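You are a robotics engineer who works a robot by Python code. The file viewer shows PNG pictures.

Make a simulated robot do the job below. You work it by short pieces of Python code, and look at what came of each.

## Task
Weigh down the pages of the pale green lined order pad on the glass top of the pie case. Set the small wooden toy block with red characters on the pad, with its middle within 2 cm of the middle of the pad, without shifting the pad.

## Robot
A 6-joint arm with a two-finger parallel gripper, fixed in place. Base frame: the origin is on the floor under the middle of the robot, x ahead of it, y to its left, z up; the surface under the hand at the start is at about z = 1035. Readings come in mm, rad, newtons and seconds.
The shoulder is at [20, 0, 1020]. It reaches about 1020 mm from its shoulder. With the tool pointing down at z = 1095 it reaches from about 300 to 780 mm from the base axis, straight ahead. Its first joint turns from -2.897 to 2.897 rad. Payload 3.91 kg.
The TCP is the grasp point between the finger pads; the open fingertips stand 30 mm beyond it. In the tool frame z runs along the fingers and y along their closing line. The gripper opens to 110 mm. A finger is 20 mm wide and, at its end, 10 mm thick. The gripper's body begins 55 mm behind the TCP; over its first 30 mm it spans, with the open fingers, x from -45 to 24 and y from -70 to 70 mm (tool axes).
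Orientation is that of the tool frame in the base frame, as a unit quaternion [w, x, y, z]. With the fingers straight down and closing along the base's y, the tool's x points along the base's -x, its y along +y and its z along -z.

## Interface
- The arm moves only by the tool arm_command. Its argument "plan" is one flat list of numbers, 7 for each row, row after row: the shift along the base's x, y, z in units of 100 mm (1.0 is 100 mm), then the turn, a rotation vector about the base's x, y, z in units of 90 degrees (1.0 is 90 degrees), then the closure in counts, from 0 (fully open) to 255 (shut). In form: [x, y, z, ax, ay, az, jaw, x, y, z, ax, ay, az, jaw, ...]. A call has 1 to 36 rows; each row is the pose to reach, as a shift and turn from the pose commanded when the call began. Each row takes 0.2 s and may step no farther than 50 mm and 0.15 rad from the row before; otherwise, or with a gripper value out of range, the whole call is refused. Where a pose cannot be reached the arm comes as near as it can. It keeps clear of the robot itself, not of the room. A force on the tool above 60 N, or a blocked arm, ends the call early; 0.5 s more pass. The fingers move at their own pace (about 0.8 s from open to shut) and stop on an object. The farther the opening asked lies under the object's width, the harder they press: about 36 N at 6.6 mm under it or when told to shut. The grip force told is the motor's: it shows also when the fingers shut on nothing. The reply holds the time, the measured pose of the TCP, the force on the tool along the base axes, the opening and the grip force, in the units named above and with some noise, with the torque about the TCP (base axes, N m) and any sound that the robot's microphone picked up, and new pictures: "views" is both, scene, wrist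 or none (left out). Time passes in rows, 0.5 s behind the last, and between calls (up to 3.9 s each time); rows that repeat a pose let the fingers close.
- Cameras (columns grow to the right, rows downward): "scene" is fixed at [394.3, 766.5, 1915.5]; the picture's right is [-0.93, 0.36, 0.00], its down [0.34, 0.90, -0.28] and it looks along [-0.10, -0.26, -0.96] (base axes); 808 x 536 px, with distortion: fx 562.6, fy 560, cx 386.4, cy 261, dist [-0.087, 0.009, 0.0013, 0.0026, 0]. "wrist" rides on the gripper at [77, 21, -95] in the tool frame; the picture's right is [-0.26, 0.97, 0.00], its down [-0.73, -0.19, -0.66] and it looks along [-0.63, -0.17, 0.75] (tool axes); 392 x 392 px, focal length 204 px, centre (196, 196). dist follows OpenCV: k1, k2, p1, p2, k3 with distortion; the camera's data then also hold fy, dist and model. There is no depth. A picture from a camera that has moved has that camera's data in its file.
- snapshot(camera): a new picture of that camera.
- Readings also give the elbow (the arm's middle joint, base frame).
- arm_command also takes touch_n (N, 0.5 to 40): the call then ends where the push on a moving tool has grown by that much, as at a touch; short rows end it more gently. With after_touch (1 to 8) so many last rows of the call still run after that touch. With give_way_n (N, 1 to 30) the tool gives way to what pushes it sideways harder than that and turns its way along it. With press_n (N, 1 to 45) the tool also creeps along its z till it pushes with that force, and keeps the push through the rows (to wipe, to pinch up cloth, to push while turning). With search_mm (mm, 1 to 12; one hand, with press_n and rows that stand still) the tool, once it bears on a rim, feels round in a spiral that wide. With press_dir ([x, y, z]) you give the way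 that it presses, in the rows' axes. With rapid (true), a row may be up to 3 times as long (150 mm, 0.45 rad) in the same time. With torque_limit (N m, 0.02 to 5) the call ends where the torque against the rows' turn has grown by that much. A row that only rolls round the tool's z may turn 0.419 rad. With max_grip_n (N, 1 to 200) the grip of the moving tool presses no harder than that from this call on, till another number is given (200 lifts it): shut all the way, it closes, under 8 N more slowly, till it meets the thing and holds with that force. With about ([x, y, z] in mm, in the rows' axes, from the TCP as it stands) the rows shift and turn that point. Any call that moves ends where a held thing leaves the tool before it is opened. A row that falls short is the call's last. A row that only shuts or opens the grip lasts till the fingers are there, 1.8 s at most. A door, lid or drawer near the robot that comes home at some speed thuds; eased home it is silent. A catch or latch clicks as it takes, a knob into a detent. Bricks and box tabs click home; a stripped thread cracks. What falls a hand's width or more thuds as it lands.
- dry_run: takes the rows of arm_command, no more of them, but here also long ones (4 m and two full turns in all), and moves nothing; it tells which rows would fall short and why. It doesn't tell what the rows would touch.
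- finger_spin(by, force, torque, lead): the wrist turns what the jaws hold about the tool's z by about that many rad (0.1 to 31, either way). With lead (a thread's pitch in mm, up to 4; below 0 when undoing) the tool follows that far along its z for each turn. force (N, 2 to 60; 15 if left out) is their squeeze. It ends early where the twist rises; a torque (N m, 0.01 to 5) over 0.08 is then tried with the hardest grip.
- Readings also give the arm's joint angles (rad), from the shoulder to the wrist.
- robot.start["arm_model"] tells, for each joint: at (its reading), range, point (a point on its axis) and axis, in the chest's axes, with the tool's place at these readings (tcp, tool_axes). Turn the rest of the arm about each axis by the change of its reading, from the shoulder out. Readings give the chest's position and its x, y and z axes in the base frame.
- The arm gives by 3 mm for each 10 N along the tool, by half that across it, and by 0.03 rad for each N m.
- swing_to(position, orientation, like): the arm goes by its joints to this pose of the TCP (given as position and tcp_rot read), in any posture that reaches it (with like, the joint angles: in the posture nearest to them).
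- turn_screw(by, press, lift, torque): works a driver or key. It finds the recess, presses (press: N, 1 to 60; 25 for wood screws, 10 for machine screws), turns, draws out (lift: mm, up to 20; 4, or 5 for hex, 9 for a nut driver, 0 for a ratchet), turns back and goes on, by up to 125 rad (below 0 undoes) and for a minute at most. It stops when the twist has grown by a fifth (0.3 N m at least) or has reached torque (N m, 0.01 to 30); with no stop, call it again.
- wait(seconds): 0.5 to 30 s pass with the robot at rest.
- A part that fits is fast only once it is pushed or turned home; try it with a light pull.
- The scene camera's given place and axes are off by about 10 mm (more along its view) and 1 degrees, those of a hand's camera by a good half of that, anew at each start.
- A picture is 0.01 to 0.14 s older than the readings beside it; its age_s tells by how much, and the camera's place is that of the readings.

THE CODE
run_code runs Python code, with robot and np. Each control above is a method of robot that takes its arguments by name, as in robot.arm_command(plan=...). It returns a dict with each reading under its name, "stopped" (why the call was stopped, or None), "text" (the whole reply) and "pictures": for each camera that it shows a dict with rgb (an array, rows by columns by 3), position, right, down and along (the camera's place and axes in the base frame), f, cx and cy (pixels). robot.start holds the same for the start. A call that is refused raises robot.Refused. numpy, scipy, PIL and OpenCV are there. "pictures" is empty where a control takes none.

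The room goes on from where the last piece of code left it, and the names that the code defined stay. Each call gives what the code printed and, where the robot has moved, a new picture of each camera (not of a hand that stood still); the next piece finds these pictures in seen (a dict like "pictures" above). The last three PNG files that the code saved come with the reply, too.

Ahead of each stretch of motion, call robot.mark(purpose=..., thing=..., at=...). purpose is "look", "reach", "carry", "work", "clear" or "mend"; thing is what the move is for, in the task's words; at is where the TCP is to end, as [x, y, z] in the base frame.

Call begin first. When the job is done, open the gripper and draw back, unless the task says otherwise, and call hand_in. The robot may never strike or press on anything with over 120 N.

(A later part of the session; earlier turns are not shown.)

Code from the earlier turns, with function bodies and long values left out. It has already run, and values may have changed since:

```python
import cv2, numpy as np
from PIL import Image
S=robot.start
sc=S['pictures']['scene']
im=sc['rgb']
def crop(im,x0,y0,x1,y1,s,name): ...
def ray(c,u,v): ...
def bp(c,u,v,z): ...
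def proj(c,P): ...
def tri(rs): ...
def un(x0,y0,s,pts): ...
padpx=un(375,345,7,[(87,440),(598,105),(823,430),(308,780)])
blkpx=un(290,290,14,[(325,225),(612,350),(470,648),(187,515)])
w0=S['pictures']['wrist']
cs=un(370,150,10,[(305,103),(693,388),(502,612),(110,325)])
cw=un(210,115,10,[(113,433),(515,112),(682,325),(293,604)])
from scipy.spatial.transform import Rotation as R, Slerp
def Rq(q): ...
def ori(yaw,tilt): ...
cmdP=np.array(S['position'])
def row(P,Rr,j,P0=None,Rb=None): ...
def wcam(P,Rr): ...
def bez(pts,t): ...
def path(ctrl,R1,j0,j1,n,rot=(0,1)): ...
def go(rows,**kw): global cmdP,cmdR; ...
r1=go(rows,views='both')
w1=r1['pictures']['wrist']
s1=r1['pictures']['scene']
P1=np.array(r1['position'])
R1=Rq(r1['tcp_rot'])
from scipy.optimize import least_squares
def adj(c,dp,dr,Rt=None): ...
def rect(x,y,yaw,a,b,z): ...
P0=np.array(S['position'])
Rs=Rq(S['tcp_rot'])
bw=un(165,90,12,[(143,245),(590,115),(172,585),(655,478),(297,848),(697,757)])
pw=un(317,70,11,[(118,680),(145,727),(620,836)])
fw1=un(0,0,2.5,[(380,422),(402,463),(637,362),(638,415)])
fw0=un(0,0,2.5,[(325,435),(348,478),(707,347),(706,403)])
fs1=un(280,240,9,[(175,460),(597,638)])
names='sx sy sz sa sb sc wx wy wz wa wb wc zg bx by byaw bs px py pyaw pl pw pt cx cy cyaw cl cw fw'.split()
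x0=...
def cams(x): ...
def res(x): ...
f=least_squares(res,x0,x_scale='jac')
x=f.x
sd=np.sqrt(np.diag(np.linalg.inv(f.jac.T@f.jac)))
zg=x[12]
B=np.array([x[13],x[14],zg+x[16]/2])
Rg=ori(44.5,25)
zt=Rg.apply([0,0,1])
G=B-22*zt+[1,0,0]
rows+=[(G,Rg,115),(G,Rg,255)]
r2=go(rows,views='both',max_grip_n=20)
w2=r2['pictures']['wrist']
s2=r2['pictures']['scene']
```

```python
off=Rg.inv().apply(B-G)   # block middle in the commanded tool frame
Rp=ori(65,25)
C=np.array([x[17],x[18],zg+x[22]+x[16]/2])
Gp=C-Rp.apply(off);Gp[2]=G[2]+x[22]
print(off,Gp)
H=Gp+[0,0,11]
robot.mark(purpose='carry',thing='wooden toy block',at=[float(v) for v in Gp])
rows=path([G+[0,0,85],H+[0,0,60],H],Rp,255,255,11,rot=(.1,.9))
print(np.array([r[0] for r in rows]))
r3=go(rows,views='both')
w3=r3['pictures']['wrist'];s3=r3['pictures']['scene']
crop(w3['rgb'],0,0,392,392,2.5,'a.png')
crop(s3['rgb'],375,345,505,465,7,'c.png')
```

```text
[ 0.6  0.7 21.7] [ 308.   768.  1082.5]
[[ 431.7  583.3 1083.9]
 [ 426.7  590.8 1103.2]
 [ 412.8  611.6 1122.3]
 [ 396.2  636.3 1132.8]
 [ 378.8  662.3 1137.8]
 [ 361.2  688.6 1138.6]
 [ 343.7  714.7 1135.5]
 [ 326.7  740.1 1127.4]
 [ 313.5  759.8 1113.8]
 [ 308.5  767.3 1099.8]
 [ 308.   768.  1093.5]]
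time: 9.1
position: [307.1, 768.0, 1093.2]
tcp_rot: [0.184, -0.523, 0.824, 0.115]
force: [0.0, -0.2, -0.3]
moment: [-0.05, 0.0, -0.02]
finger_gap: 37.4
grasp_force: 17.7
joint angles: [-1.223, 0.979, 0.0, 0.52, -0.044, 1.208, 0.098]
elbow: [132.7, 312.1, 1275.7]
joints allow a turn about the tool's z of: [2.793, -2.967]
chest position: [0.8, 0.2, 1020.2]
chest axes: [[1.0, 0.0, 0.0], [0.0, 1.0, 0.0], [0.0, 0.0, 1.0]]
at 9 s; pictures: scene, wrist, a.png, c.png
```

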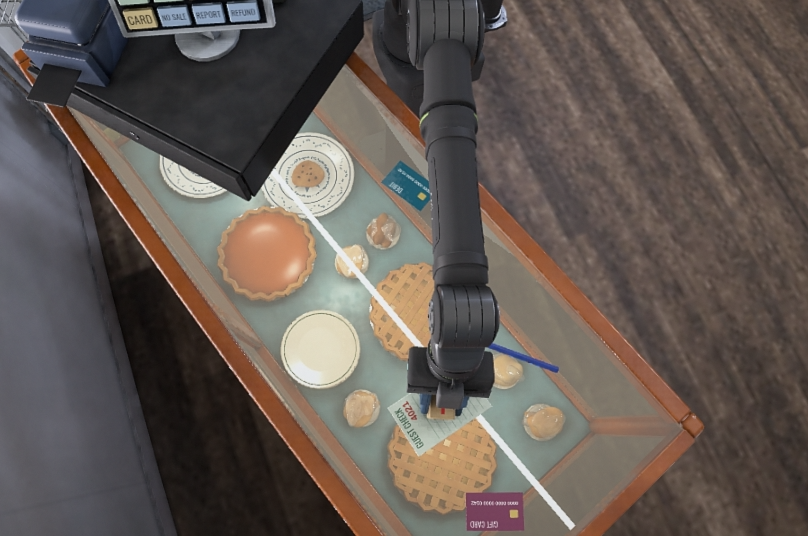

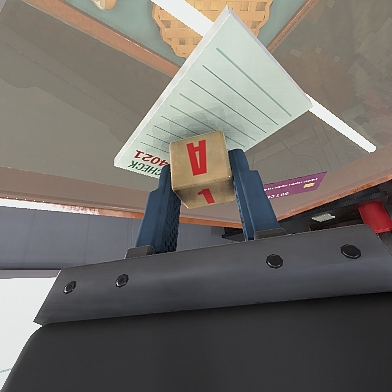

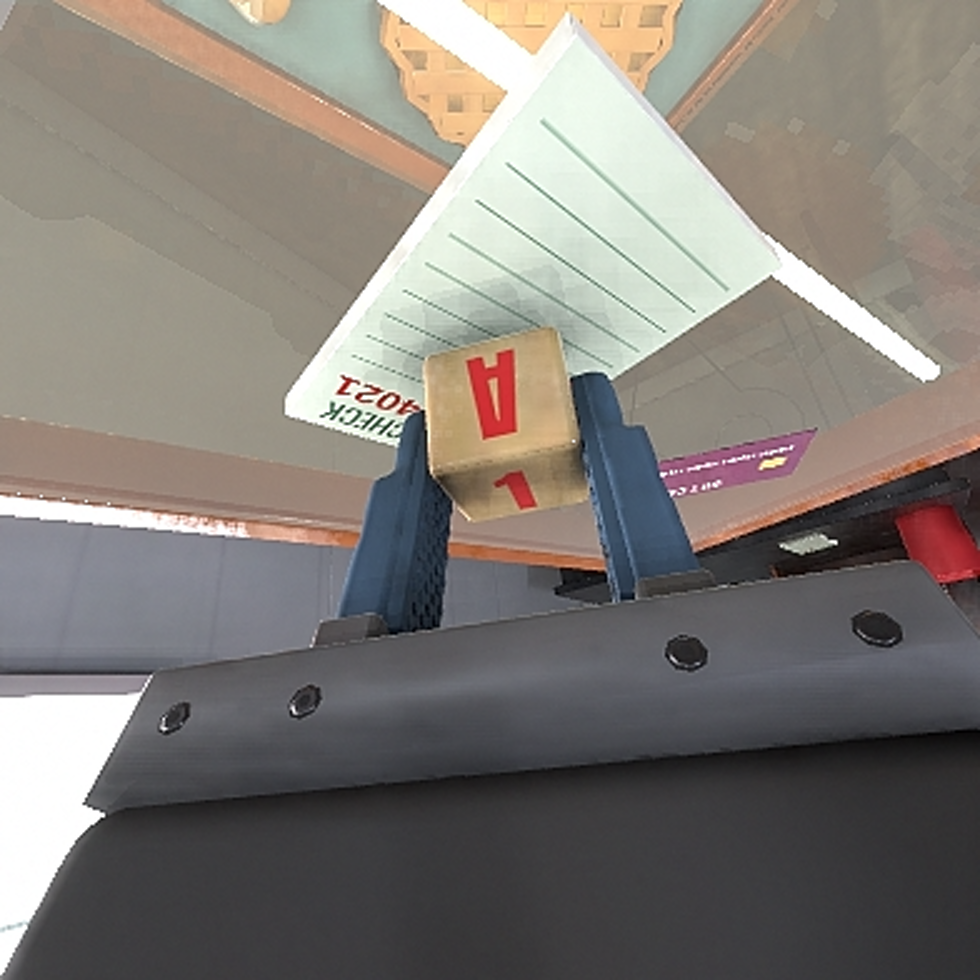

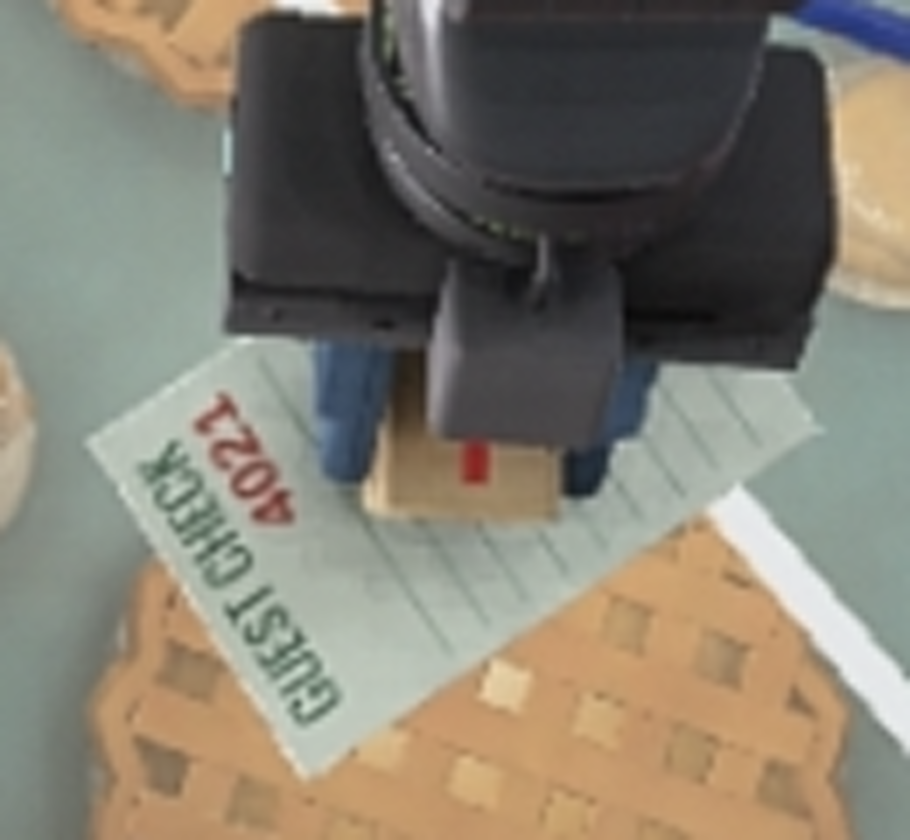

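```python
R3=Rq(r3['tcp_rot']);c3=adj(w3,x[6:9],x[9:12],R3)
pp=un(0,0,2.5,[(286,414),(574,30),(781,265)])
for z in(1042,1044.6,1047):
    Q=np.array([bp(c3,*p,z) for p in pp]);print(z,Q,(Q[0]+Q[2])/2,np.linalg.norm(Q[0]-Q[1]),np.linalg.norm(Q[2]-Q[1]))
sA=cams(x)[0]
print(bp(sA,*un(375,345,7,[(462,518)])[0],1091.5)-18*np.array([np.cos(np.radians(65)),np.sin(np.radians(65)),0]))
```

```text
1042 [[ 385.1  749.6 1042. ]
 [ 255.9  722.  1042. ]
 [ 239.1  804.1 1042. ]] [ 312.1  776.9 1042. ] 132.08676784821543 83.77061363158722
1044.6 [[ 381.5  747.6 1044.6]
 [ 255.7  720.7 1044.6]
 [ 239.3  800.7 1044.6]] [ 310.4  774.1 1044.6] 128.71310514530538 81.63100646720018
1047 [[ 378.3  745.8 1047. ]
 [ 255.4  719.5 1047. ]
 [ 239.5  797.6 1047. ]] [ 308.9  771.7 1047. ] 125.59895495800357 79.65598446930422
[ 313.2  775.2 1091.5]
at 9 s; pictures: none, as the robot has not moved
```

```python
rows=[(H+[0,0,-d],Rp,255) for d in (3.5,6.5,8.5,10,11.5,13,14.5,16,17.5)]
r4=go(rows,views='both',touch_n=2.0)
crop(r4['pictures']['wrist']['rgb'],100,60,300,260,5,'a.png')
```

```text
time: 10.8
position: [307.9, 767.6, 1083.0]
tcp_rot: [0.184, -0.523, 0.824, 0.115]
force: [0.8, 0.9, 0.8]
moment: [-0.02, 0.0, 0.01]
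finger_gap: 37.4
grasp_force: 17.1
joint angles: [-1.223, 0.981, 0.0, 0.541, -0.044, 1.185, 0.098]
elbow: [132.7, 312.1, 1275.7]
joints allow a turn about the tool's z of: [2.793, -2.967]
chest position: [0.8, 0.2, 1020.2]
chest axes: [[1.0, 0.0, 0.0], [0.0, 1.0, 0.0], [0.0, 0.0, 1.0]]
stopped in row 6: the force on the tool changed by as much as was asked; the commanded pose now lies on the row's line, as far along as the tool got
at 11 s; pictures: scene, wrist, a.png
```

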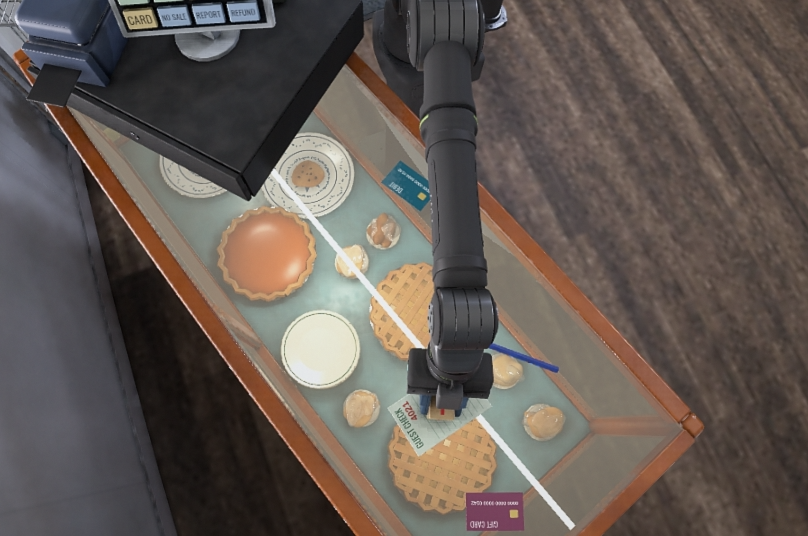

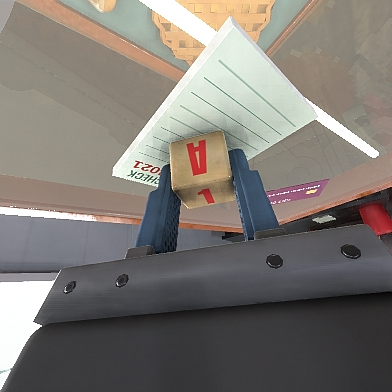

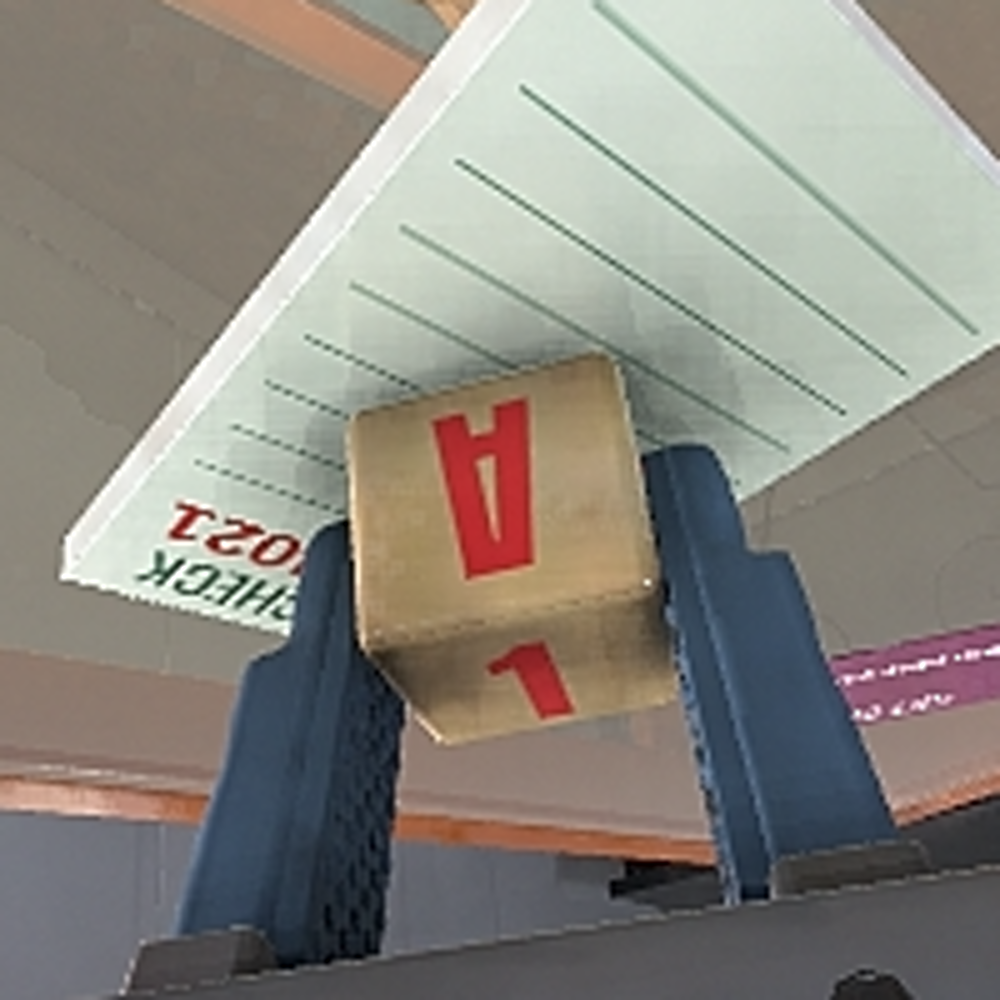

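```python
cmdR=Rp;zp=Rp.apply([0,0,1]);Pn=cmdP.copy()
E=Pn-150*zp+np.array([-np.cos(np.radians(65)),-np.sin(np.radians(65)),0])*35
robot.mark(purpose='clear',thing='wooden toy block',at=[float(v) for v in E])
rows=[(Pn,Rp,100)]*3+path([Pn-90*zp,E],Rp,100,0,7)
r5=go(rows,views='both')
w5=r5['pictures']['wrist'];s5=r5['pictures']['scene']
crop(w5['rgb'],100,0,330,200,4.5,'a.png')
crop(s5['rgb'],375,345,505,465,7,'c.png')
d=np.abs(s5['rgb'].astype(int)-im.astype(int)).max(2).clip(0,80)*3
Image.fromarray(d.astype(np.uint8)).save('d.png')
```

```text
time: 13.6
position: [266.4, 677.5, 1219.6]
tcp_rot: [0.185, -0.523, 0.824, 0.115]
force: [-0.1, 0.0, 0.1]
moment: [0.03, 0.03, 0.02]
finger_gap: 108.1
grasp_force: 0.0
joint angles: [-1.237, 0.665, 0.0, 0.744, -0.049, 1.297, 0.106]
elbow: [95.1, 221.2, 1370.4]
joints allow a turn about the tool's z of: [2.793, -2.967]
chest position: [0.8, 0.1, 1020.2]
chest axes: [[1.0, 0.0, 0.0], [0.0, 1.0, 0.0001], [0.0, -0.0001, 1.0]]
at 14 s; pictures: scene, wrist, a.png, c.png, d.png
```

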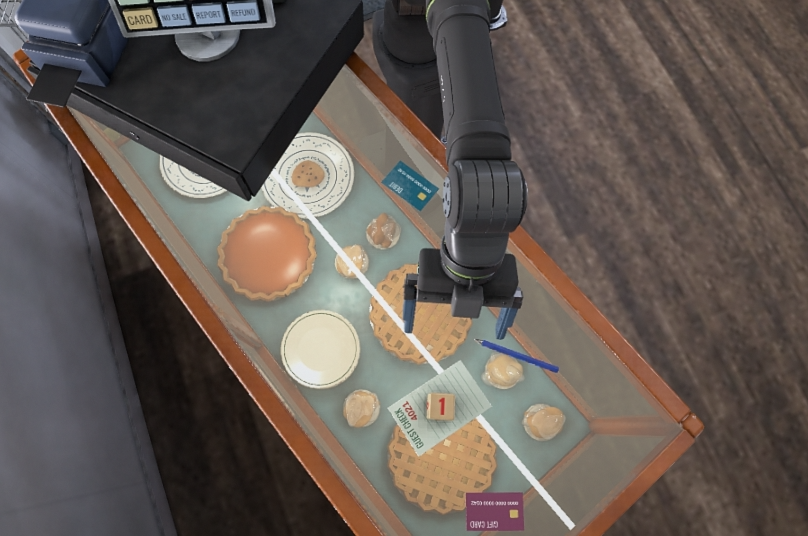

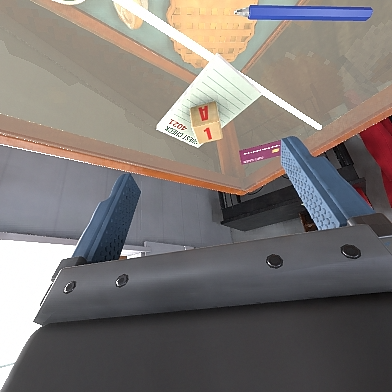

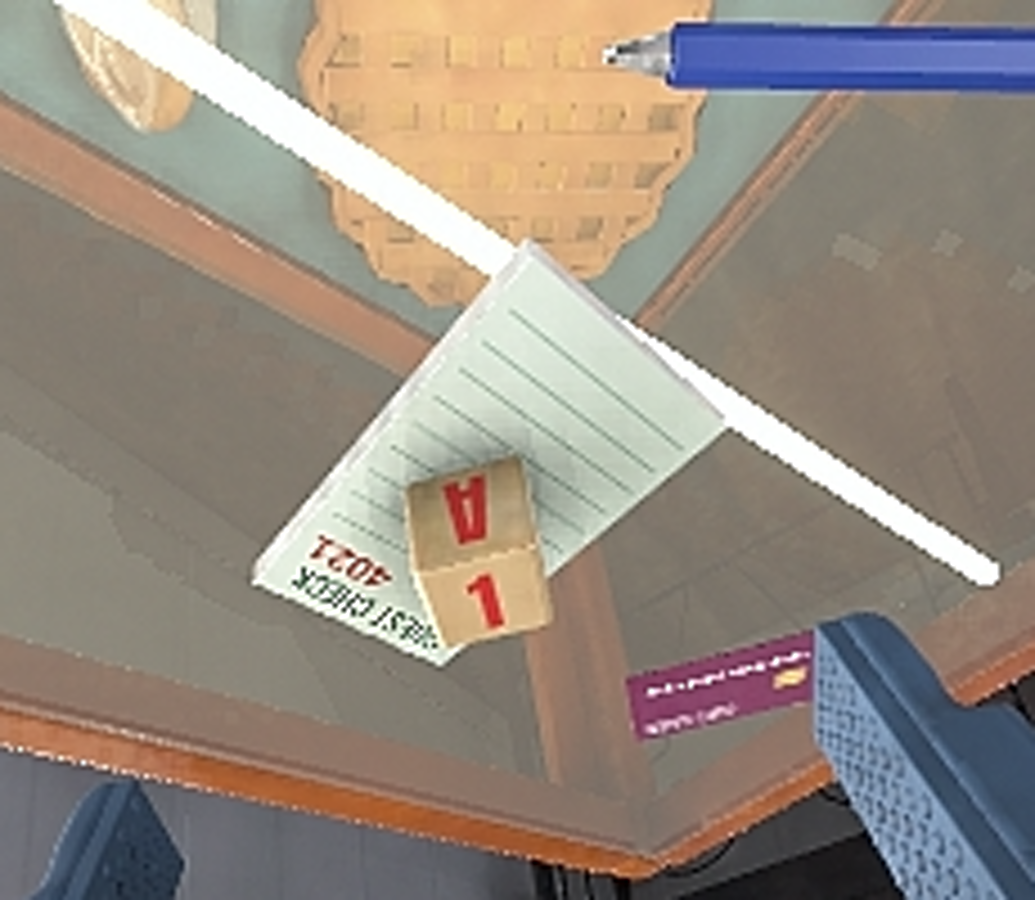

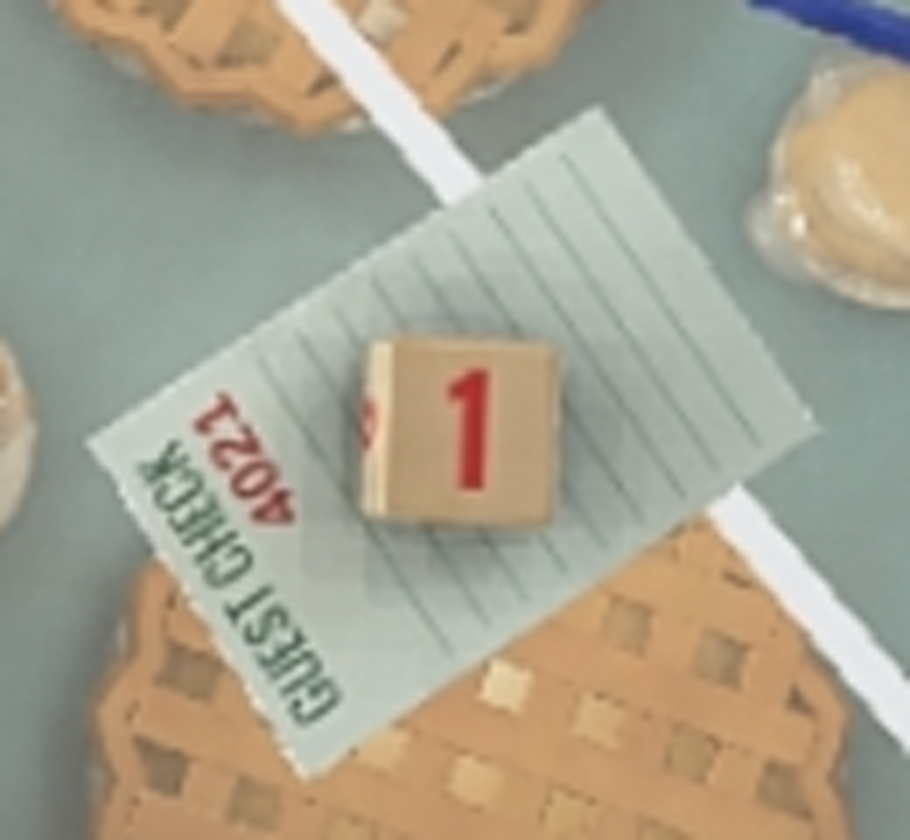

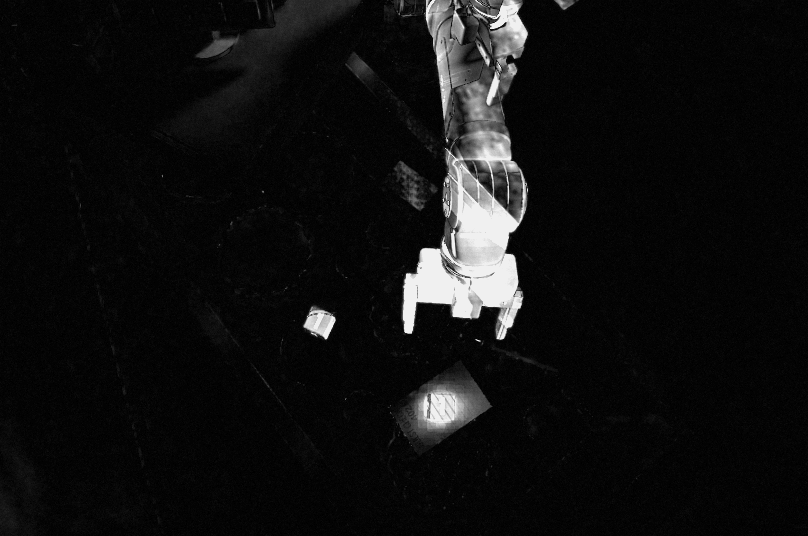

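```python
bt=np.mean([bp(sA,*p,1045+36.5) for p in un(375,345,7,[(385,337),(562,342),(558,526),(380,521)])],0)
pc=np.mean([bp(sA,*p,1045) for p in padpx],0)
print(bt,pc,np.linalg.norm((bt-pc)[:2]))
```

```text
[ 311.3  776.1 1081.5] [ 311.1  776.1 1045. ] 0.22736184656887062
at 14 s; pictures: none, as the robot has not moved
```

Request:
hand_in()

```text
Handed in.
```

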